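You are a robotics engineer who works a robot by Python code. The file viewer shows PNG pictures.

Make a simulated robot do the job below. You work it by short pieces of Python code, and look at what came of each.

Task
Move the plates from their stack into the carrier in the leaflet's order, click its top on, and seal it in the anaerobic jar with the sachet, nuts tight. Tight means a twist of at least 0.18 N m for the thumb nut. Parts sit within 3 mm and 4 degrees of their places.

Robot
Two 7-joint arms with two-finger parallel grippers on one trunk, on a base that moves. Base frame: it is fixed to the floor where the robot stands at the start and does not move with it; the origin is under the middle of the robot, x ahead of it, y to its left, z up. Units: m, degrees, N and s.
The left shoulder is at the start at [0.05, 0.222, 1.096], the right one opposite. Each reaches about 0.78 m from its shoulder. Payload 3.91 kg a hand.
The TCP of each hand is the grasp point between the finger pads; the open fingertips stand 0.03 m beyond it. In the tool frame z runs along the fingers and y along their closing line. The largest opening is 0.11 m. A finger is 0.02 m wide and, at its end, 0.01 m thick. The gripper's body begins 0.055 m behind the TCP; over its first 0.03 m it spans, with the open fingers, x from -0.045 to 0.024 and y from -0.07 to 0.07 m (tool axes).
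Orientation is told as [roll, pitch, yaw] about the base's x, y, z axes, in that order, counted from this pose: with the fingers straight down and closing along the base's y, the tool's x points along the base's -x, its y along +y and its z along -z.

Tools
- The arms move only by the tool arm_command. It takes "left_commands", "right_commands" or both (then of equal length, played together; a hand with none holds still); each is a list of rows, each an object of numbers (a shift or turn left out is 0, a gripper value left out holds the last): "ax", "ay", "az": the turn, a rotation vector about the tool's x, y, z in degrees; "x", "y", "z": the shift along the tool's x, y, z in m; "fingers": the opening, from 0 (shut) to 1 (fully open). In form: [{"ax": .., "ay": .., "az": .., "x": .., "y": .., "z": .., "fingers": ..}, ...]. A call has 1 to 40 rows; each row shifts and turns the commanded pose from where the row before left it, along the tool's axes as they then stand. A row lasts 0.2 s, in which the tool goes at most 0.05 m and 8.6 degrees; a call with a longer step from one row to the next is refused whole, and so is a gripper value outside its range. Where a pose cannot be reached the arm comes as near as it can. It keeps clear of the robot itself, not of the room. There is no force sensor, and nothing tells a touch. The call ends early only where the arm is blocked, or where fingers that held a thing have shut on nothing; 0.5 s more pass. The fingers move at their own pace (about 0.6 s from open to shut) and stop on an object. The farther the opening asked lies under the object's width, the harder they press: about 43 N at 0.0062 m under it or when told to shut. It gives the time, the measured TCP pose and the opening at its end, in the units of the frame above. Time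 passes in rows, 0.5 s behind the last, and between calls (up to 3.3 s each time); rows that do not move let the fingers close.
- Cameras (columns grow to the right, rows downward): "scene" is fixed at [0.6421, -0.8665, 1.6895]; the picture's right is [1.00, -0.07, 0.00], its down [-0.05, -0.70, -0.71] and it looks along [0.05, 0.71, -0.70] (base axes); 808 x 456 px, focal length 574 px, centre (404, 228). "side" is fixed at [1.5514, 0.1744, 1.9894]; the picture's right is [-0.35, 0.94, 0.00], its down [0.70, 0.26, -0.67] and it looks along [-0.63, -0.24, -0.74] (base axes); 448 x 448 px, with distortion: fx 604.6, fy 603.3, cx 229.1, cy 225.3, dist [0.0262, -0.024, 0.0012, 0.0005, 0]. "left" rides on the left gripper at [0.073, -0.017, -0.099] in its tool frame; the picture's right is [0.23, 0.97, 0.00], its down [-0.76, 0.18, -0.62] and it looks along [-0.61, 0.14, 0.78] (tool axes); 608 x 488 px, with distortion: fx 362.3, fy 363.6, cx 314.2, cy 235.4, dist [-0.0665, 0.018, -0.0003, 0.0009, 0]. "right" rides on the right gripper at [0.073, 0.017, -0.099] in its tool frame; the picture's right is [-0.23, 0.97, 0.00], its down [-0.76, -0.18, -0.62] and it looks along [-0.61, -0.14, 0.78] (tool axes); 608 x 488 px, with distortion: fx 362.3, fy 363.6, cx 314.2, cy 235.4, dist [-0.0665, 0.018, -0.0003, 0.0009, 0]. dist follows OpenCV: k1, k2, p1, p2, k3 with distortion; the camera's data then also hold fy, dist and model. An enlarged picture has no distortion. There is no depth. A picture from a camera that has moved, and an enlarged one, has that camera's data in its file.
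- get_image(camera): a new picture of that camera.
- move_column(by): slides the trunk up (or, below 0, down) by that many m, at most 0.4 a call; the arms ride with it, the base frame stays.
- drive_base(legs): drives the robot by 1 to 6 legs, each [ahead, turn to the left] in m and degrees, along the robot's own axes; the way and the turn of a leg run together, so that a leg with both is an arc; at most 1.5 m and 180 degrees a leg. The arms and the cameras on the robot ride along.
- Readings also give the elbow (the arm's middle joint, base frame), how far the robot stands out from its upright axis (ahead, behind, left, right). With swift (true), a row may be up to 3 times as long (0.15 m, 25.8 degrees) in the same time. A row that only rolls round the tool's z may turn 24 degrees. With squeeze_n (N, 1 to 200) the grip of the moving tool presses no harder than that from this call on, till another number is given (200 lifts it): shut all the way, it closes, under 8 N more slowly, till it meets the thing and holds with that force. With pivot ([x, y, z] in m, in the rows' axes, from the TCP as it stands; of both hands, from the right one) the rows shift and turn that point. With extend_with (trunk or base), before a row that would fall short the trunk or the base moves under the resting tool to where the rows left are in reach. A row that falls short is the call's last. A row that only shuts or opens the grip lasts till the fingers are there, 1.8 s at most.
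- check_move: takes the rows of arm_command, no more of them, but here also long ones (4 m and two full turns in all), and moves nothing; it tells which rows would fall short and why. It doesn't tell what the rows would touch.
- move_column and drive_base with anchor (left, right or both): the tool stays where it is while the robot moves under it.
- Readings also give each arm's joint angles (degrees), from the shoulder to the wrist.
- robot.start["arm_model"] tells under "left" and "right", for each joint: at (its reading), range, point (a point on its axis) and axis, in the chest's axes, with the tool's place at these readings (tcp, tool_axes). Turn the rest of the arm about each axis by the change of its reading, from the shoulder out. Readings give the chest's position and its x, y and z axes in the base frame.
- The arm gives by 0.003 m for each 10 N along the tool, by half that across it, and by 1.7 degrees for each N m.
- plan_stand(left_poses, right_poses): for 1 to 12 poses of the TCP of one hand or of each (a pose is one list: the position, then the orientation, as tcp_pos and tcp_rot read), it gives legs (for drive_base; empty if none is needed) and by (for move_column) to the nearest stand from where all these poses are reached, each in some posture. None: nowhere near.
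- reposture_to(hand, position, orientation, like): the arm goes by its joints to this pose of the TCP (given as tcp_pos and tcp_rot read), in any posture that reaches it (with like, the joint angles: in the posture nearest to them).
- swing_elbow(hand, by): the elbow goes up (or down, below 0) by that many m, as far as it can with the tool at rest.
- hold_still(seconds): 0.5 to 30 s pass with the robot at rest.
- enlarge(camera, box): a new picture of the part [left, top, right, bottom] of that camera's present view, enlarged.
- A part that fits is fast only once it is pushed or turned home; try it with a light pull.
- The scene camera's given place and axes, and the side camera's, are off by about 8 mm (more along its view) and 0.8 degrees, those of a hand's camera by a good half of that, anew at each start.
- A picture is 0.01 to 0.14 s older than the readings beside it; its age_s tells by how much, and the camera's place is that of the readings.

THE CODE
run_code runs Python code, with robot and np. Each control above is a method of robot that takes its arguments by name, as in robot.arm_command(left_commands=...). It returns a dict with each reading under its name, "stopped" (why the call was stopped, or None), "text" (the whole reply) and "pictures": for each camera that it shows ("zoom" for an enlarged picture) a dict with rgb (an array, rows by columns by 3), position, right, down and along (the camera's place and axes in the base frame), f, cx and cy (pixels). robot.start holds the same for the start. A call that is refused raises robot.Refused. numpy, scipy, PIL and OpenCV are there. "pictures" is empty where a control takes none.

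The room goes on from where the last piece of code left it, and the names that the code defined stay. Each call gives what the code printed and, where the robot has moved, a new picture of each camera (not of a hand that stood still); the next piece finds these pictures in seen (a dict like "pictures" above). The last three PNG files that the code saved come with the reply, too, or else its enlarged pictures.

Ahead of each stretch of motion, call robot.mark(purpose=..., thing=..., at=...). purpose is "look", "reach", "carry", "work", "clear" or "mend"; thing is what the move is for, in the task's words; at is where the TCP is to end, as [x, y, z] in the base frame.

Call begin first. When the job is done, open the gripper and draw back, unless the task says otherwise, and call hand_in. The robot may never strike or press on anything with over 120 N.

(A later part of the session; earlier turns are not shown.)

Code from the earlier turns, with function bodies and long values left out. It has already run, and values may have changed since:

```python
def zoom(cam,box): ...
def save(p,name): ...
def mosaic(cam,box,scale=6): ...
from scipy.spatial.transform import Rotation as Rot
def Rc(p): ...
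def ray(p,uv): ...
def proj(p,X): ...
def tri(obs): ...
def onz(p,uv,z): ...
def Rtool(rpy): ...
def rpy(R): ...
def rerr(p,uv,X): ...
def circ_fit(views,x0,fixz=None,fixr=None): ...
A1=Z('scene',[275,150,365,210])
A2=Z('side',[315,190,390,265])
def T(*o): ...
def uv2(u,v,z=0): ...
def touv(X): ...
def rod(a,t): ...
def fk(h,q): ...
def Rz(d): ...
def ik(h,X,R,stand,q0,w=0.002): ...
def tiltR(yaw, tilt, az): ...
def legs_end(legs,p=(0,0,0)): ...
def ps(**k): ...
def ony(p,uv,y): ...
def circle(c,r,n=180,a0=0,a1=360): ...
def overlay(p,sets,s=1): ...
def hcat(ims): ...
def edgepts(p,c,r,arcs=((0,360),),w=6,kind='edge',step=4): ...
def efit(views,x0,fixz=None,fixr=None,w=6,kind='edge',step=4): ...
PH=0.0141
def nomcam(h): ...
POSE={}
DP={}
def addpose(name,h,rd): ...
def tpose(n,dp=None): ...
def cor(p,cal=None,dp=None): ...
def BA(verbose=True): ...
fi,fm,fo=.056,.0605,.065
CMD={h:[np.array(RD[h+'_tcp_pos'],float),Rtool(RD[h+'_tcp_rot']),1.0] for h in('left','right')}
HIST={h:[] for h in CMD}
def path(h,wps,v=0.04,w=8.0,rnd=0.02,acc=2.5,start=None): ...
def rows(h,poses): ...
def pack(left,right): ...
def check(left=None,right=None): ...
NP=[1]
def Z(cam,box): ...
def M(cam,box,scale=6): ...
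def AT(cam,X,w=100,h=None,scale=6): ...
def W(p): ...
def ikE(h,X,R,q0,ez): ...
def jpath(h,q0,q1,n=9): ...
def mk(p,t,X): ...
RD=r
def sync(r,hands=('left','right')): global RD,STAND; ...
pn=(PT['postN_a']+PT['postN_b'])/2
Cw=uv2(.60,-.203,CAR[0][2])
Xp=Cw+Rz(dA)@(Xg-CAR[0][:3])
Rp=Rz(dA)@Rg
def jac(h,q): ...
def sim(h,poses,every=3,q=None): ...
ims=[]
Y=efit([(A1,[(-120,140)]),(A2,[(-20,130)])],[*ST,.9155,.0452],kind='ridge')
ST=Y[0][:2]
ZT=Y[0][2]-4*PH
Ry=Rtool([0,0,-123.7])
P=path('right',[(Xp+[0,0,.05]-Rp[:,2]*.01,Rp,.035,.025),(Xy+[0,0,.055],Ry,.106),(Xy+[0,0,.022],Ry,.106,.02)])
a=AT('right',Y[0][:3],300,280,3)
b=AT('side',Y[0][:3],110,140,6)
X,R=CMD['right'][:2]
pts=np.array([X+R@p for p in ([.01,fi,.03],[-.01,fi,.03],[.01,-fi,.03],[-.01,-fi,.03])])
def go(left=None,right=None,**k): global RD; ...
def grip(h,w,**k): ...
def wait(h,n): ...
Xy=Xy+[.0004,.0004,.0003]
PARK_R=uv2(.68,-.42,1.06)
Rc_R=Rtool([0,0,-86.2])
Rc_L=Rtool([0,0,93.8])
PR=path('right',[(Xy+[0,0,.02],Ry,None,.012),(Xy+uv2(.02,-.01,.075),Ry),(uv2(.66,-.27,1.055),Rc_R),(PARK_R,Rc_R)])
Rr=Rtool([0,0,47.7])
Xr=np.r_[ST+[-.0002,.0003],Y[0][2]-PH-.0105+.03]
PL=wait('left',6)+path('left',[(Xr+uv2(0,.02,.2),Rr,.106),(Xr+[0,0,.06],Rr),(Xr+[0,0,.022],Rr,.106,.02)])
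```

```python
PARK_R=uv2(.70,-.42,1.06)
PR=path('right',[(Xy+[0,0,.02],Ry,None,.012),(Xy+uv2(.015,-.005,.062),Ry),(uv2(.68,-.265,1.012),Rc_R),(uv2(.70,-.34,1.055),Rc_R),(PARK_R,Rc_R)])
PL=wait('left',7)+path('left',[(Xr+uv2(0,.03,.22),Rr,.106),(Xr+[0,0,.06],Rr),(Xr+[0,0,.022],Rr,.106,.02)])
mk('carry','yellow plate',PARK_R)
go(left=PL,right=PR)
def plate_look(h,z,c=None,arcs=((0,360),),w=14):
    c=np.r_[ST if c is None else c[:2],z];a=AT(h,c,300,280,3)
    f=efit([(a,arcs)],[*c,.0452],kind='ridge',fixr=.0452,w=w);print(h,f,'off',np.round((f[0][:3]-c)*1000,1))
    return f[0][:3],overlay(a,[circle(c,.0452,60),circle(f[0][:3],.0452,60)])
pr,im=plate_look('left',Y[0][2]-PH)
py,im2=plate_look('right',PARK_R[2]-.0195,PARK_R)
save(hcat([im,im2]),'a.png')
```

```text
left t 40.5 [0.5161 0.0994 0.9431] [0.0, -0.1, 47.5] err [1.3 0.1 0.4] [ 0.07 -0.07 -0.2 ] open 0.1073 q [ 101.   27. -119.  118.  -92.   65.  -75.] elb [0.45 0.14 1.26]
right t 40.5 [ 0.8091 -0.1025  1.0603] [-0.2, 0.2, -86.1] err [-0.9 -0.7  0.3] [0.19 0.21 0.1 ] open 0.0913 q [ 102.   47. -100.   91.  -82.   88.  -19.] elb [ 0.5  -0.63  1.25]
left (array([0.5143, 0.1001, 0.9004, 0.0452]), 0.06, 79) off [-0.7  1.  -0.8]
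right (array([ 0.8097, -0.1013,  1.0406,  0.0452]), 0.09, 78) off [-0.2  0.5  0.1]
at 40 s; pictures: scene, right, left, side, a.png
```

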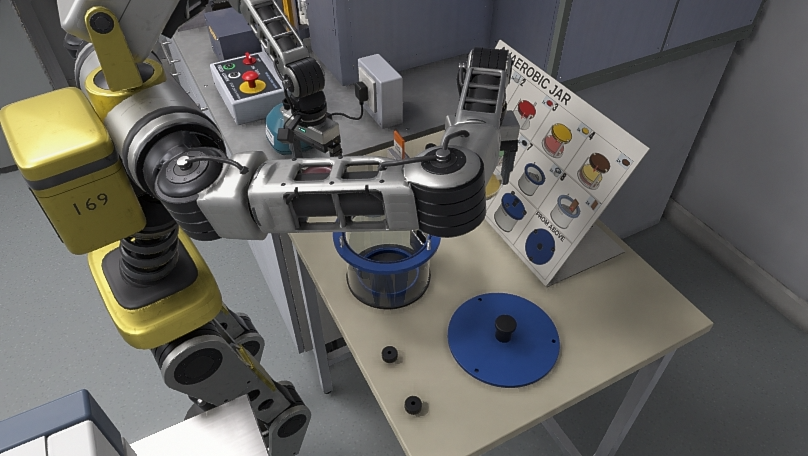

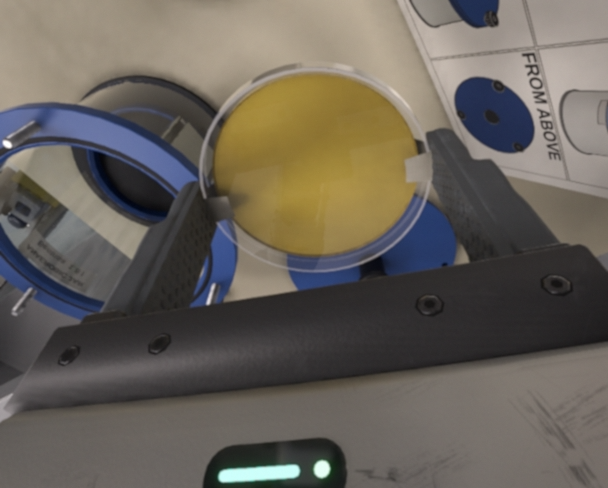

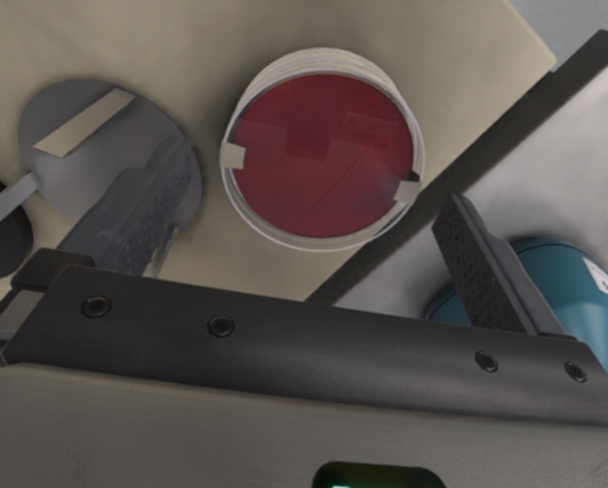

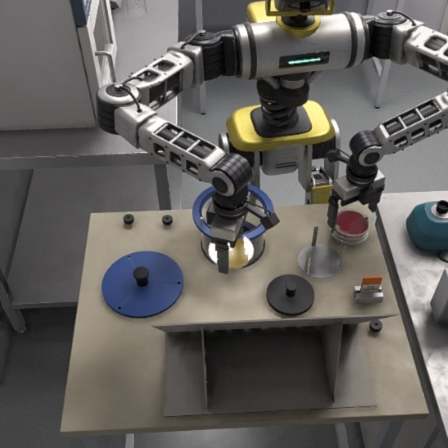

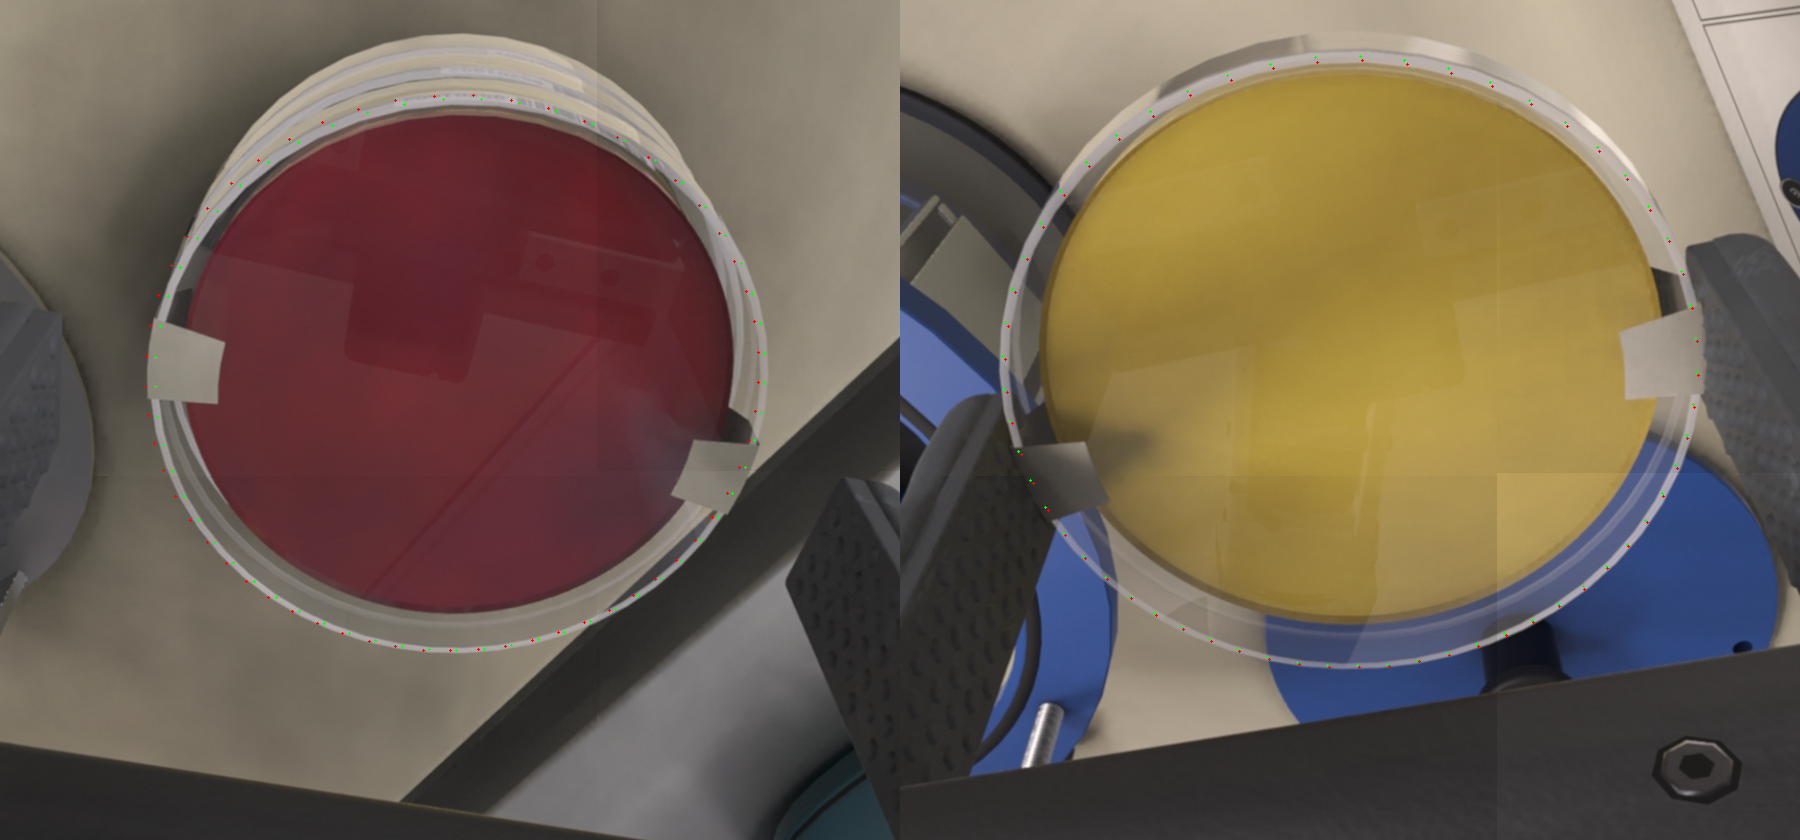

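```python
YOFF=py-PARK_R
sC=AT('side',Cw+[0,0,.02],75,85,6);lC=AT('left',Cw+[0,0,.02],230,230,3)
fS=efit([(sC,[(100,260)])],[*Cw,.052],fixr=.052,fixz=Cw[2],w=6);fL=efit([(lC,[(150,340)])],[*Cw,.052],fixr=.052,fixz=Cw[2]-.0008,w=8);print(Cw,fS,fL)
CC=fS[0][:3]
def posts(c,a0,z,r=.0493): return np.array([[c[0]+r*np.cos(np.radians(a0+k))-s*np.sin(np.radians(a0+k)),c[1]+r*np.sin(np.radians(a0+k))+s*np.cos(np.radians(a0+k)),z] for k in(0,120,240) for s in(-.005,.005)])
ZP=pn[2]
save(hcat([overlay(sC,[circle(CC,.052,60),posts(CC,213.8,ZP)],2),overlay(lC,[circle(fL[0][:3],.052,60),posts(fL[0],213.8,ZP-.0008)])]),'b.png')
Xr=pr+[0,0,.0195]
mk('reach','red plate',Xr)
ok=go(left=path('left',[(Xr,Rr,.102,.012)],acc=1.5)) and grip('left',0,squeeze_n=15)
DL=np.array([-.0005,.0007,-.0008])
Xa=np.r_[CC[:2],ZP+.008+PH+.0195]+DL
if ok and .088<RD['left_opening']<.094:
    mk('carry','red plate',np.r_[CC[:2],CC[2]+PH+.0195])
    go(left=path('left',[(Xr+[0,0,.015],Rr,None,.012),(np.r_[Xr[:2],Xa[2]+.012],Rtool([0,0,58])),(Xa+[0,0,.014],Rc_L),(Xa,Rc_L,None,.012)]))
    ph,im=plate_look('left',Xa[2]-.0195,Xa)
    s=AT('side',CC+[0,0,.05],90,120,6)
    save(hcat([im,overlay(s,[circle(ph-DL,.0452,60),posts(CC,213.8,ZP)])]),'a.png')
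```

```text
[0.6309 0.0564 0.862 ] (array([0.6294, 0.0558, 0.862 , 0.052 ]), 0.03, 35) (array([0.6297, 0.0571, 0.8612, 0.052 ]), 0.05, 37)
left t 41.8 [0.5166 0.1    0.9202] [0.0, -0.2, 47.9] err [ 2.3 -0.1  0.3] [ 0.15 -0.13  0.2 ] open 0.1009 q [  98.   26. -120.  116.  -96.   63.  -74.] elb [0.45 0.13 1.24]
left t 43.1 [0.5165 0.1    0.9203] [0.0, -0.2, 47.9] err [ 2.2 -0.1  0.4] [ 0.15 -0.13  0.2 ] open 0.0911 q [  98.   26. -120.  116.  -96.   63.  -74.] elb [0.45 0.13 1.24]
left t 45.8 [0.6309 0.0552 0.97  ] [0.1, 0.1, 94.0] err [ 2.  -1.3 -1. ] [-0.11  0.09  0.2 ] open 0.0911 q [ 100.    8. -112.   90.  -79.   70.  -40.] elb [0.49 0.05 1.26]
left (array([0.6289, 0.0563, 0.9523, 0.0452]), 0.1, 76) off [-0.  -0.2  0.8]
at 46 s; pictures: scene, left, side, b.png, a.png
```

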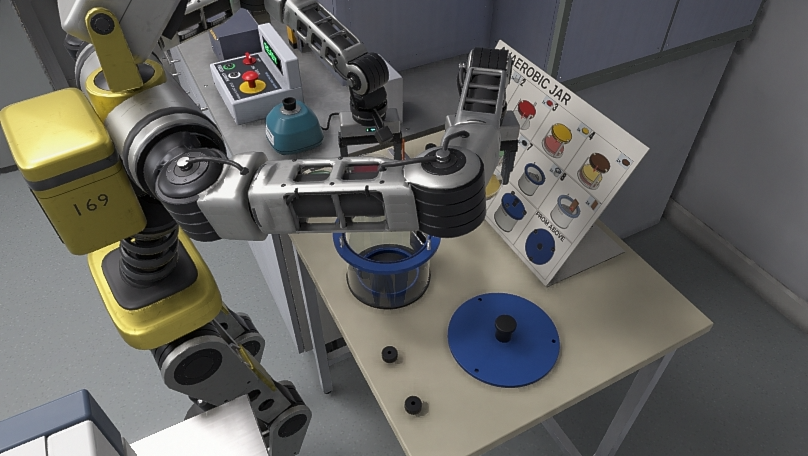

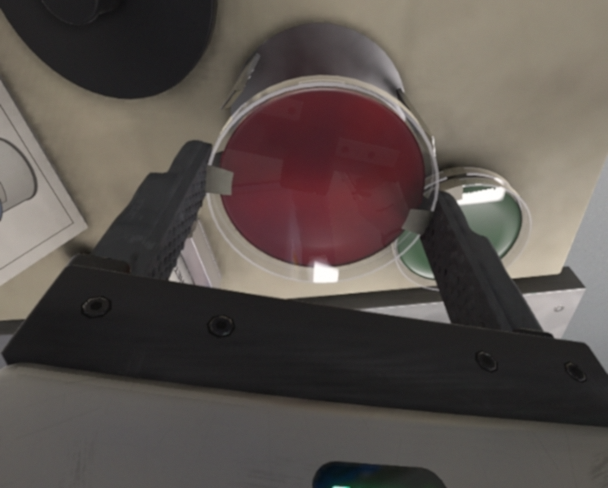

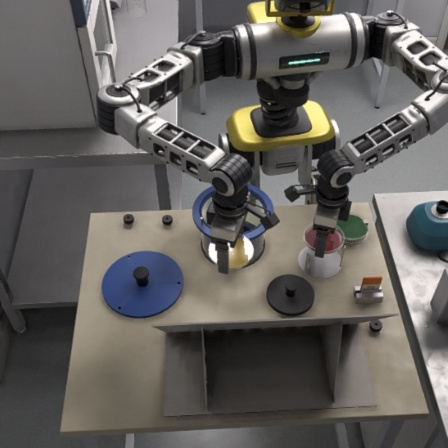

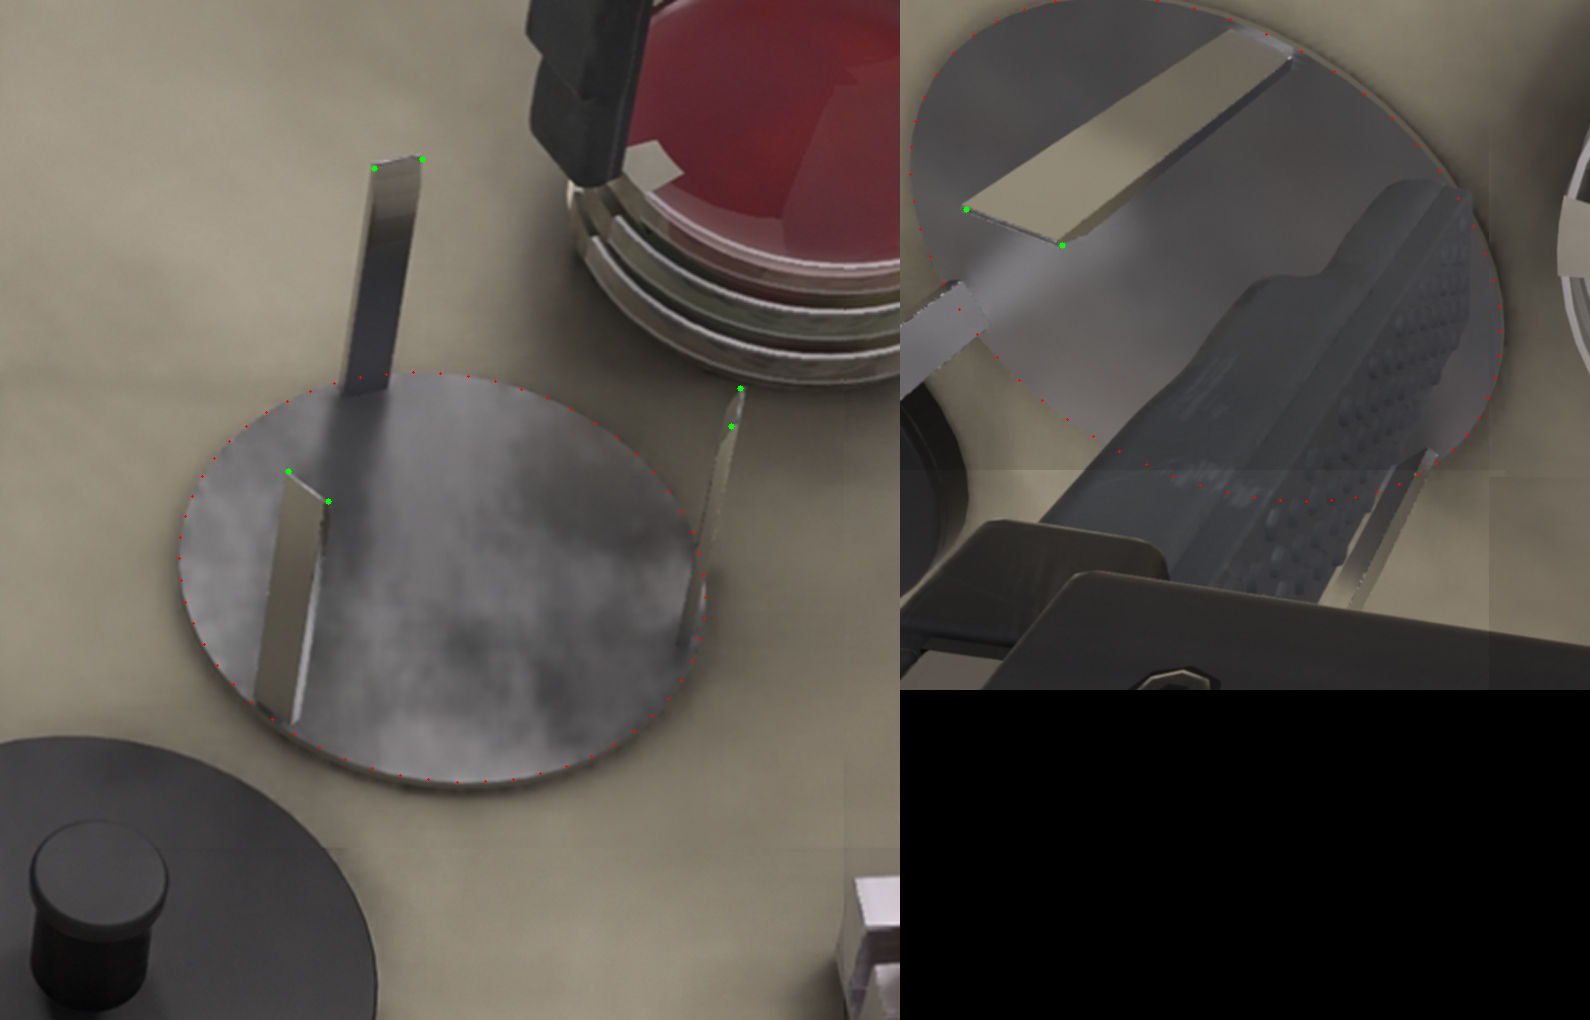

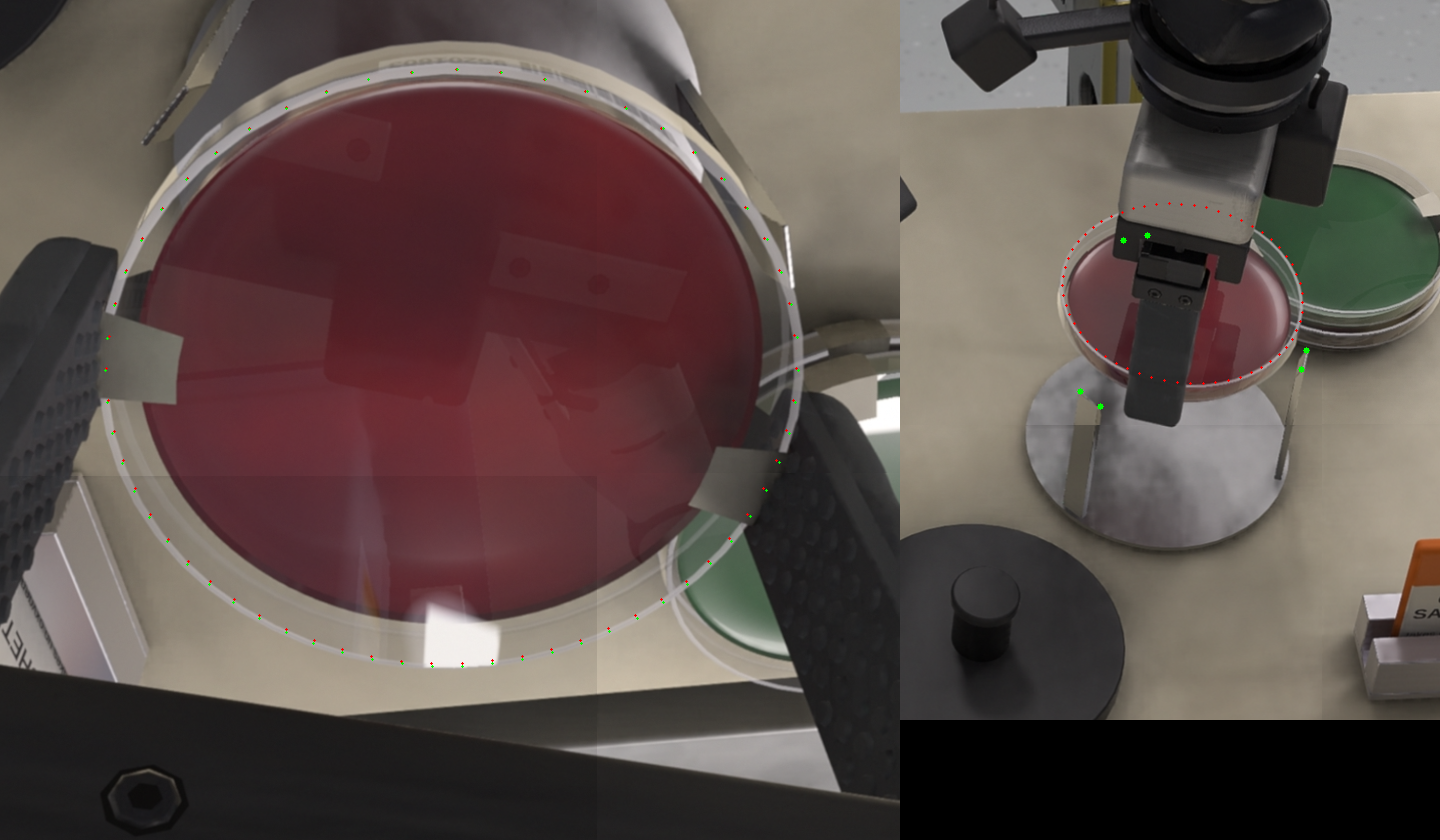

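```python
a=M('left',[190,0,470,170],5)
f=efit([(a,[(222,325)])],[*(CC+DL),.052],fixr=.052,fixz=CC[2]-.0008,w=12);print('carrier in left',f)
f2=efit([(s,[(20,100),(-110,-25)])],[*(ph-DL),.0452],kind='ridge',fixr=.0452,fixz=ph[2]+.0004,w=6);print('plate in side',f2,CC)
save(overlay(a,[circle(f[0][:3],.052,90),posts(f[0],213.8,ZP-.0008)]),'a.png')
```

```text
carrier in left (array([0.6294, 0.0569, 0.8612, 0.052 ]), 0.07, 26)
plate in side (array([0.6303, 0.0553, 0.9527, 0.0452]), 0.0, 40) [0.6294 0.0558 0.862 ]
at 46 s; pictures: a.png
```

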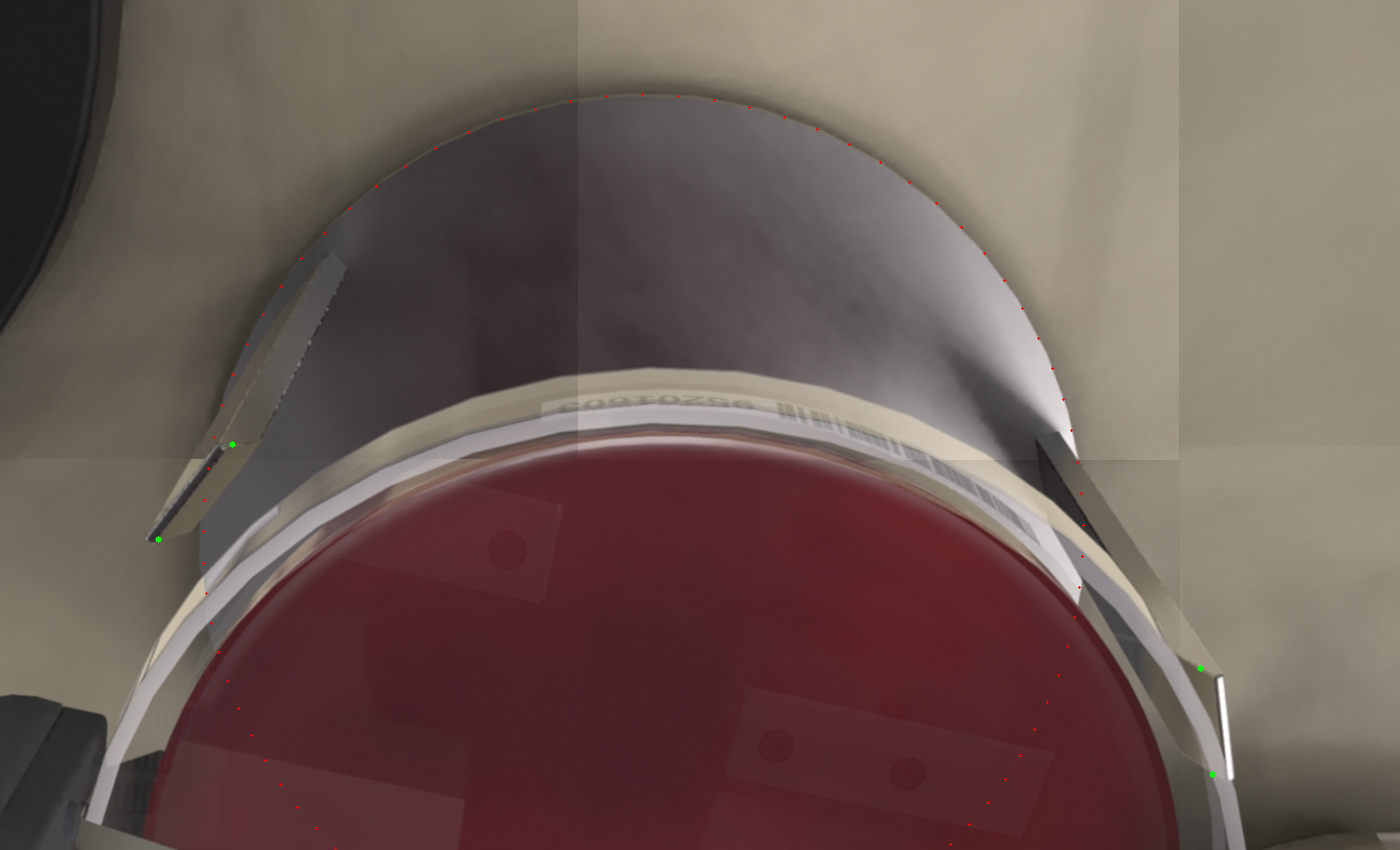

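```python
CL=Xa[:2]+[-.0003,.0005]
Xd=np.r_[CL,CC[2]+PH-.0005+.0189]
mk('carry','red plate',Xd)
ok=go(left=path('left',[(np.r_[CL,Xa[2]-.006],Rc_L,None,.012),(Xd+[0,0,.01],Rc_L,None,.015),(Xd,Rc_L,None,.006)],acc=1.5))
if ok:
    mk('clear','red plate',Xa)
    grip('left',.099)
    Rgn=Rtool([0,0,39.3]);Xgn=np.r_[pr[:2],pr[2]-PH+.0192]
    mk('reach','green plate',Xgn)
    go(left=path('left',[(np.r_[CL,.98],Rc_L,.099,.03),(Xgn+uv2(.015,-.015,.07),Rtool([0,0,48]),.105),(Xgn+[0,0,.045],Rgn,.105),(Xgn+[0,0,.02],Rgn,.105,.02)]))
    pg,im=plate_look('left',pr[2]-PH,pr)
    s=AT('side',CC+[0,0,.02],90,120,6)
    print(efit([(s,[(0,360)])],[*CC[:2],CC[2]+PH,.0452],kind='ridge',fixr=.0452,fixz=CC[2]+PH,w=5))
    save(hcat([im,overlay(s,[circle(CC,.052,60),posts(CC,213.8,ZP,.05)])]),'a.png')
```

```text
left t 47.6 [0.6307 0.0568 0.8941] [0.0, 0.1, 93.9] err [ 2.1 -0.2 -0.4] [-0.1  -0.01  0.1 ] open 0.0911 q [  91.    6. -117.   85.  -86.   63.  -40.] elb [0.5  0.03 1.22]
left t 48.2 [0.6293 0.0569 0.8944] [0.0, 0.2, 93.8] err [ 0.7 -0.1 -0.1] [-0.2  -0.01 -0.  ] open 0.0989 q [  91.    6. -117.   85.  -86.   63.  -40.] elb [0.49 0.04 1.21]
left t 51.4 [0.5141 0.0993 0.9275] [-0.3, -0.1, 39.6] err [-0.2 -0.8  2. ] [-0.17 -0.27  0.3 ] open 0.1054 q [  98.   27. -120.  117.  -95.   64.  -83.] elb [0.45 0.14 1.25]
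left (array([0.5145, 0.0984, 0.8873, 0.0452]), 0.07, 81) off [ 0.2 -1.7  1. ]
(array([0.6295, 0.0564, 0.8761, 0.0452]), 0.1, 83)
at 51 s; pictures: scene, left, side, a.png
```

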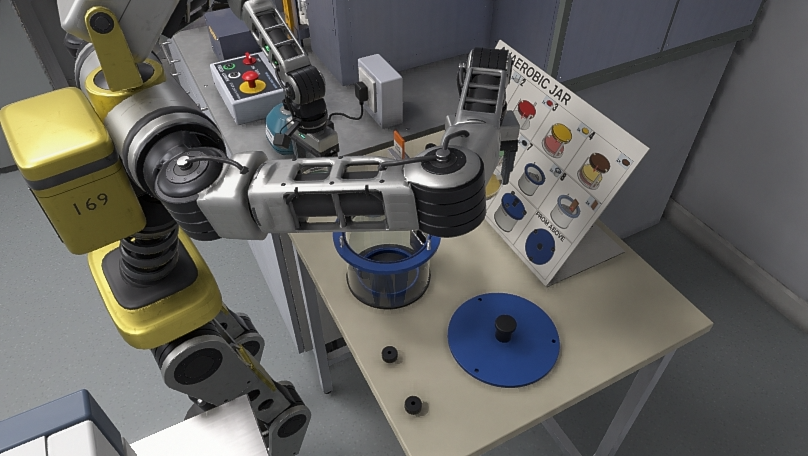

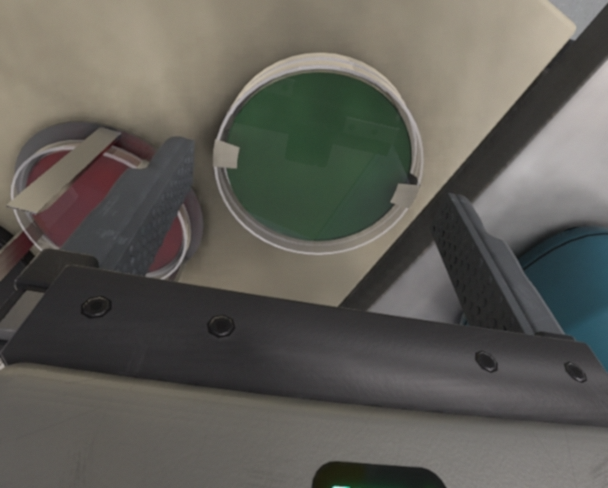

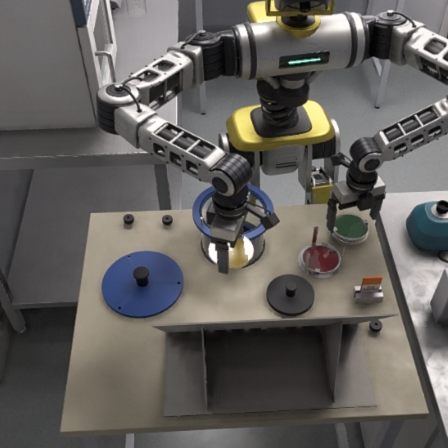

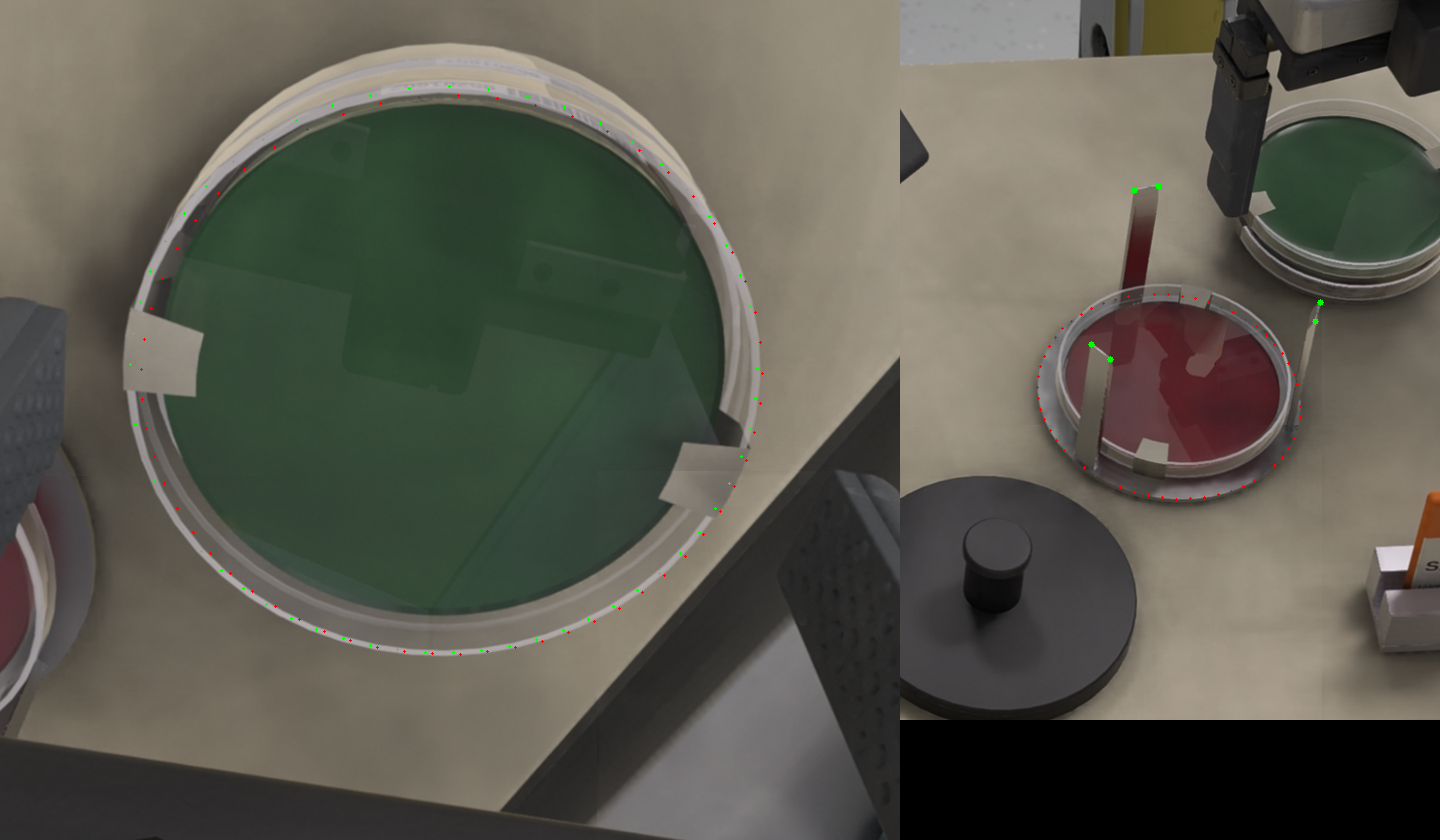

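```python
Xgn=pg+[0,.0003,.019]
ok=go(left=path('left',[(Xgn,Rgn,.102,.012)],acc=1.5)) and grip('left',0,squeeze_n=15)
if ok and .088<RD['left_opening']<.094:
    PARK_L=uv2(.60,.07,1.06)
    PL=path('left',[(Xgn+[0,0,.015],Rgn,None,.012),(Xgn+uv2(.01,.02,.12),Rtool([0,0,55])),(PARK_L,Rc_L)])
    XaR=np.r_[CC[:2],ZP+.008+PH]-YOFF
    PR=wait('right',5)+path('right',[(uv2(.69,-.33,1.055),Rc_R),(XaR+uv2(.005,-.005,.045),Rc_R),(XaR,Rc_R,None,.02)])
    mk('carry','yellow plate',XaR)
    go(left=PL,right=PR)
    ph,im=plate_look('right',XaR[2]-.0195,XaR)
    pgh,im2=plate_look('left',PARK_L[2]-.0195,PARK_L);GOFF=pgh-PARK_L
    s=AT('side',CC+[0,0,.05],90,120,6)
    a=M('right',[170,0,470,170],4)
    f=efit([(a,[(45,80),(110,145)])],[*CC,.052],fixr=.052,fixz=CC[2],w=10);print('carrier in right',f)
    f2=efit([(s,[(20,100),(-110,-25)])],[*ph,.0452],kind='ridge',fixr=.0452,fixz=ph[2],w=6);print('plate in side',f2,CC)
    save(hcat([overlay(a,[circle(f[0][:3],.052,90),posts(f[0],213.8,ZP,.05)]),overlay(s,[circle(ph,.0452,60),posts(CC,213.8,ZP,.05)])]),'a.png')
```

```text
left t 52.5 [0.5147 0.0983 0.9063] [-0.3, 0.1, 39.6] err [ 0.2 -0.4  0. ] [-0.3  -0.11  0.3 ] open 0.1023 q [  96.   26. -121.  115.  -98.   62.  -82.] elb [0.46 0.13 1.23]
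left t 53.8 [0.5146 0.0982 0.9062] [-0.2, 0.1, 39.2] err [ 0.1 -0.5 -0.1] [-0.22 -0.05 -0.1 ] open 0.0912 q [  96.   26. -121.  115.  -98.   62.  -82.] elb [0.46 0.13 1.23]
left t 57.5 [0.5213 0.3052 1.0596] [0.1, -0.3, 93.7] err [ 0.6 -1.  -0.4] [ 0.29  0.12 -0.1 ] open 0.0912 q [ 114.   50. -116.   99.  -76.   81.  -73.] elb [0.36 0.22 1.29]
right t 57.5 [0.6311 0.0571 0.9718] [-0.2, 0.1, -86.1] err [1.5 1.8 0.1] [0.09 0.21 0.1 ] open 0.0913 q [  93.   16. -104.   94.  -88.   77.   16.] elb [ 0.56 -0.48  1.23]
right (array([0.6294, 0.0556, 0.952 , 0.0452]), 0.1, 83) off [-0.2  0.3 -0.2]
left (array([0.5207, 0.3067, 1.0418, 0.0452]), 0.08, 79) off [-0.   0.5  1.3]
carrier in right (array([0.6293, 0.0547, 0.862 , 0.052 ]), 0.04, 16)
plate in side (array([0.6313, 0.0564, 0.952 , 0.0452]), 0.09, 40) [0.6294 0.0558 0.862 ]
at 57 s; pictures: scene, right, left, side, a.png
```

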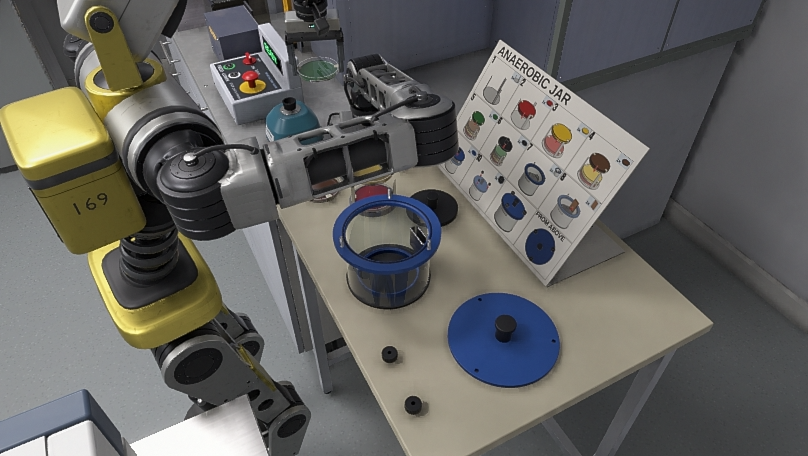

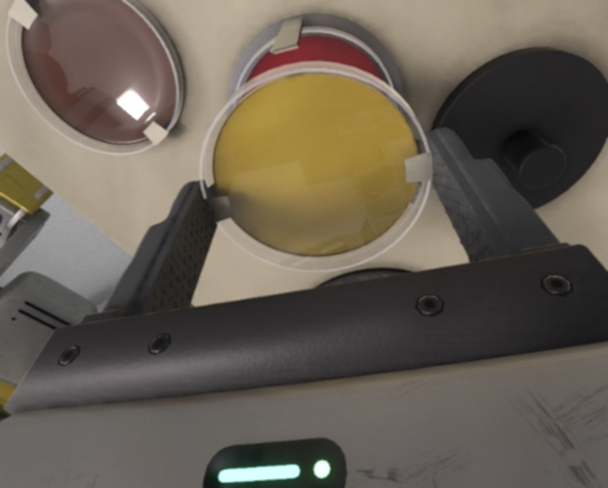

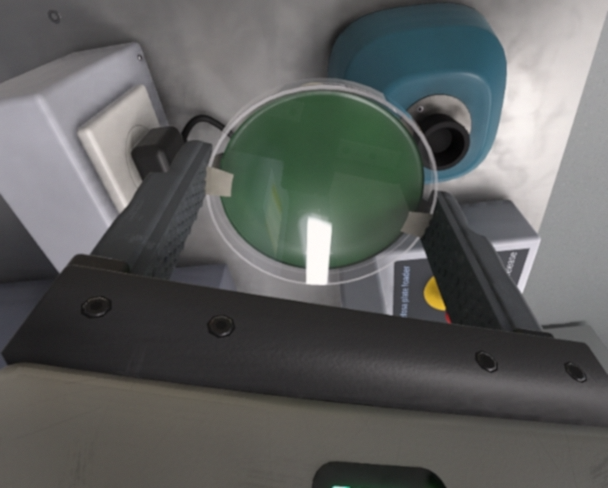

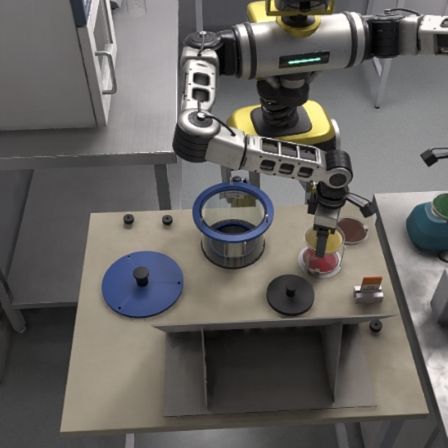

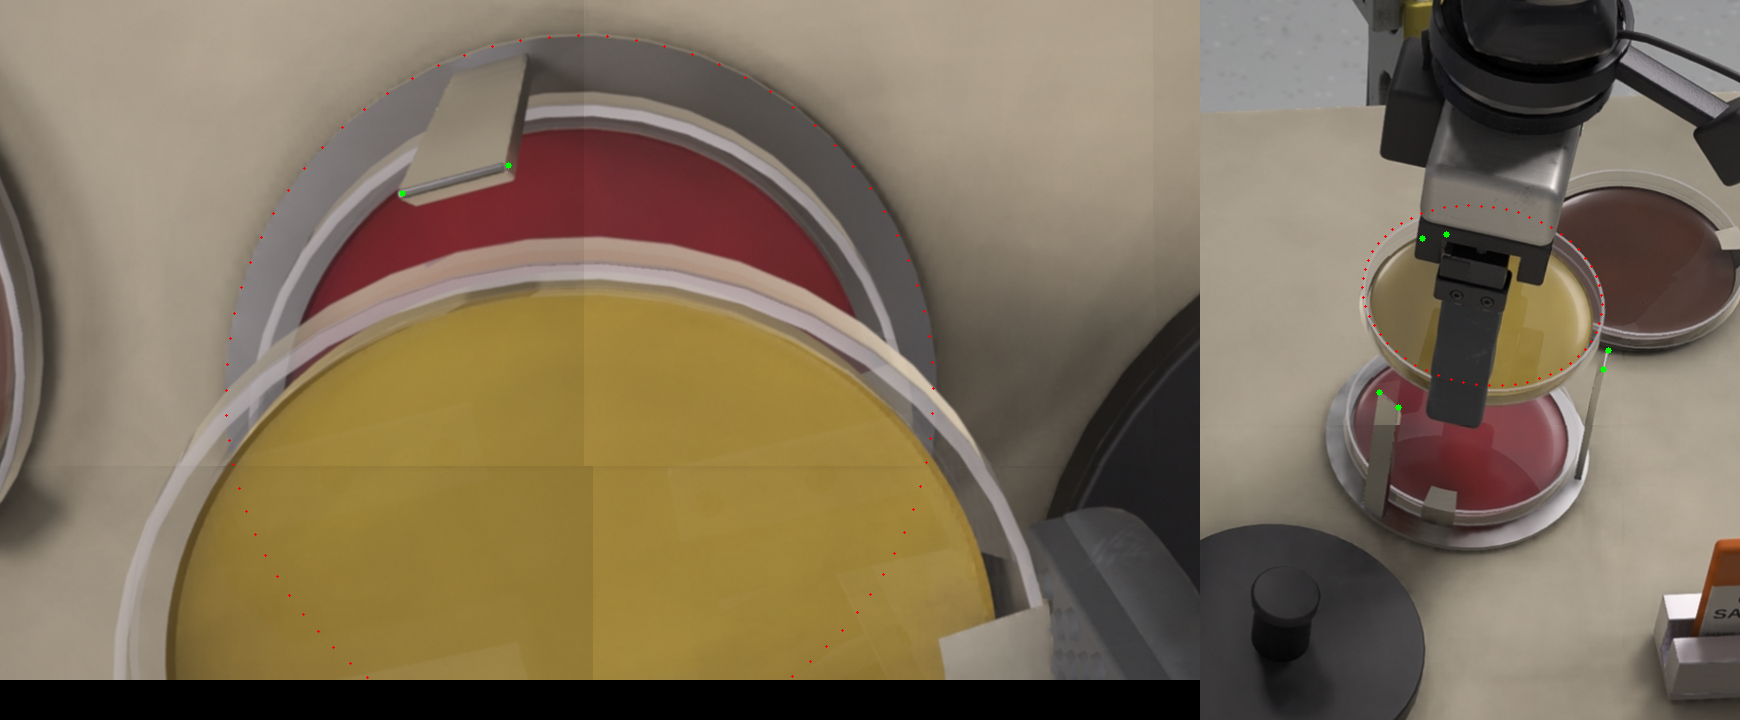

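```python
CR=XaR[:2]+[-.0007,-.0007]
Xd=np.r_[CR,CC[2]+2*PH+.0198]
mk('carry','yellow plate',Xd)
ok=go(right=path('right',[(np.r_[CR,XaR[2]-.006],Rc_R,None,.012),(Xd+[0,0,.01],Rc_R,None,.015),(Xd,Rc_R,None,.006)],acc=1.5))
if ok:
    mk('clear','yellow plate',XaR)
    grip('right',.099)
    Rb_=Rtool([0,0,-149.3]);Xb=np.r_[ST,ZT+PH+.0195]
    mk('reach','brown plate',Xb)
    go(right=path('right',[(np.r_[CR,.982],Rc_R,.099,.03),(Xb+uv2(.015,-.015,.085),Rtool([0,0,-137]),.105),(Xb+[0,0,.05],Rb_,.105),(Xb+[0,0,.02],Rb_,.105,.02)]))
    pb,im=plate_look('right',ZT+PH)
    s=AT('side',CC+[0,0,.02],90,120,6)
    print(efit([(s,[(0,360)])],[*CC[:2],CC[2]+2*PH,.0452],kind='ridge',fixr=.0452,fixz=CC[2]+2*PH,w=5))
    save(hcat([im,overlay(s,[circle(CC,.052,60),posts(CC,213.8,ZP,.05)])]),'a.png')
```

```text
right t 59.2 [0.6287 0.0554 0.9114] [-0.2, 0.2, -86.1] err [-0.2  0.8  1.4] [0.19 0.21 0.1 ] open 0.0913 q [  87.   15. -108.   92.  -94.   71.   16.] elb [ 0.56 -0.47  1.19]
right t 59.7 [0.6287 0.0554 0.9113] [-0.2, 0.1, -86.1] err [-0.2  0.8  1.3] [0.09 0.21 0.1 ] open 0.0994 q [  87.   15. -108.   92.  -94.   71.   16.] elb [ 0.56 -0.47  1.19]
right t 63.1 [0.514  0.1005 0.9114] [0.2, 0.0, -149.1] err [-1.   1.5 -1.1] [-0.17 -0.1   0.2 ] open 0.1054 q [  87.   -3. -109.   91.  -93.   72.   96.] elb [ 0.55 -0.38  1.19]
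right (array([0.5153, 0.0979, 0.8748, 0.0452]), 0.05, 84) off [ 0.3 -1.2  1.8]
(array([0.6289, 0.0547, 0.8902, 0.0452]), 0.1, 85)
at 63 s; pictures: scene, right, side, a.png
```

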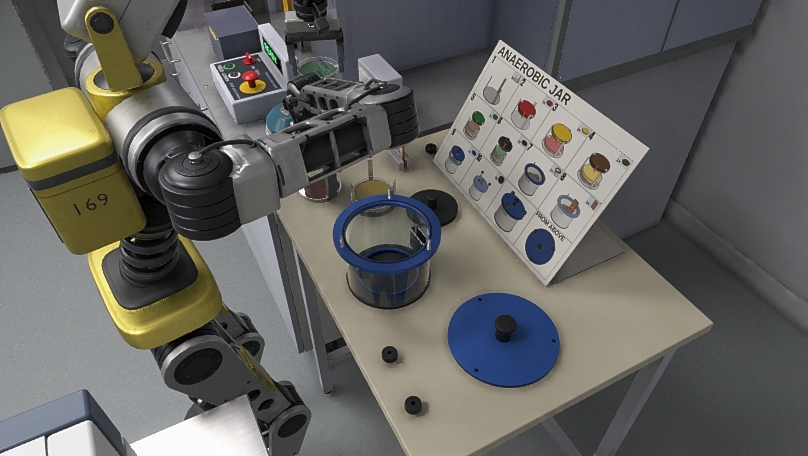

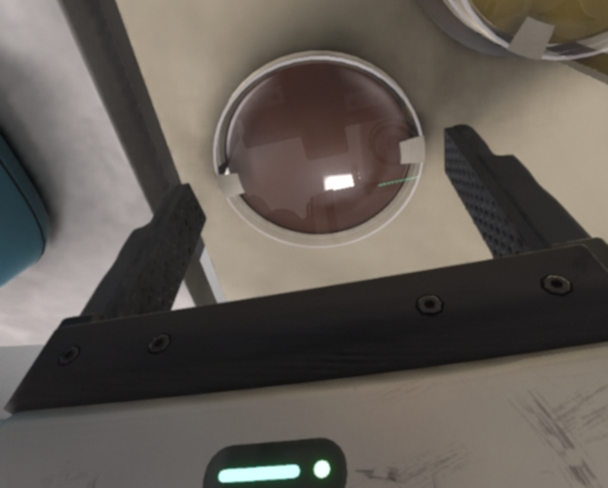

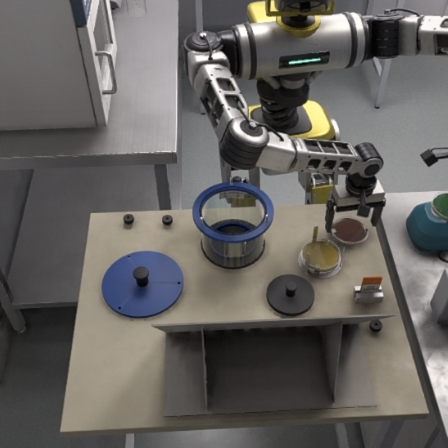

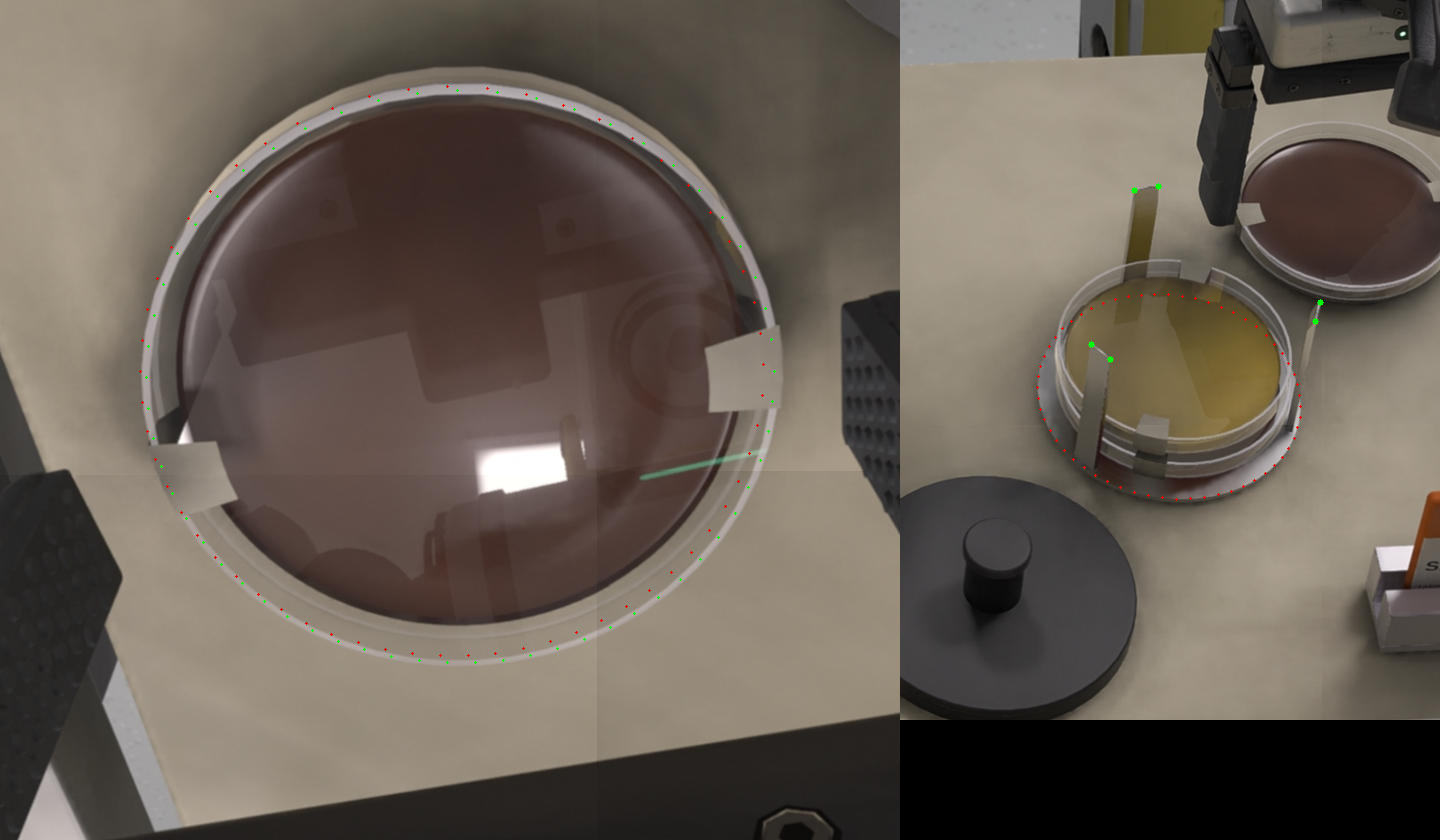

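```python
Xb=np.r_[ST+[.0002,-.0008],ZT+PH+.0195+.001]
ok=go(right=path('right',[(Xb,Rb_,.102,.012)],acc=1.5)) and grip('right',0,squeeze_n=15)
def over_carrier(h):
    X=CMD[h][0];ph,im=plate_look(h,X[2]-.0195,X)
    s=AT('side',CC+[0,0,.05],90,120,6);a=M(h,[170,0,470,170],4)
    f=efit([(a,[(45,80),(110,145)] if h=='right' else [(225,322)])],[*CC,.052],fixr=.052,fixz=CC[2],w=8);print('hand says move',np.round((f[0][:2]-ph[:2])*1000,1),f[1:])
    f2=efit([(s,[(20,100),(-110,-25)])],[*ph,.0452],kind='ridge',fixr=.0452,fixz=ph[2],w=6);print('side says move',np.round((CC[:2]-f2[0][:2])*1000,1))
    save(hcat([overlay(a,[circle(f[0][:3],.052,90),posts(f[0],213.8,ZP,.05)]),overlay(s,[circle(ph,.0452,60),posts(CC,213.8,ZP,.05)])]),'a.png')
    return ph
if ok and .088<RD['right_opening']<.094:
    XaR=np.r_[CC[:2]+[0,-.0003],ZP+.005+PH+.0195]
    mk('carry','brown plate',np.r_[CC[:2],CC[2]+3*PH+.0195])
    go(right=path('right',[(Xb+[0,0,.012],Rb_,None,.012),(np.r_[Xb[:2],XaR[2]+.015],Rtool([0,0,-135])),(XaR+[0,0,.017],Rc_R),(XaR,Rc_R,None,.012)]))
    ph=over_carrier('right')
```

```text
right t 64.5 [0.5151 0.1002 0.8948] [0.2, 0.1, -149.1] err [-0.1  2.   1.3] [-0.12 -0.19  0.2 ] open 0.1022 q [  85.   -3. -110.   90.  -95.   70.   95.] elb [ 0.55 -0.38  1.18]
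right t 65.8 [0.5151 0.1003 0.8947] [0.2, 0.1, -149.1] err [-0.1  2.1  1.2] [-0.12 -0.19  0.2 ] open 0.0913 q [  85.   -3. -110.   90.  -95.   70.   95.] elb [ 0.55 -0.38  1.18]
right t 68.7 [0.63   0.056  0.9674] [-0.1, -0.1, -86.4] err [ 0.6  0.5 -1.4] [-0.11  0.09 -0.2 ] open 0.0913 q [  92.   16. -104.   95.  -89.   77.   16.] elb [ 0.56 -0.48  1.22]
right (array([0.6291, 0.0563, 0.9496, 0.0452]), 0.07, 79) off [-0.3  0.8  0.4]
hand says move [ 0.1 -0.1] (0.06, 18)
side says move [-1.3  0.2]
at 69 s; pictures: scene, right, side, a.png
```

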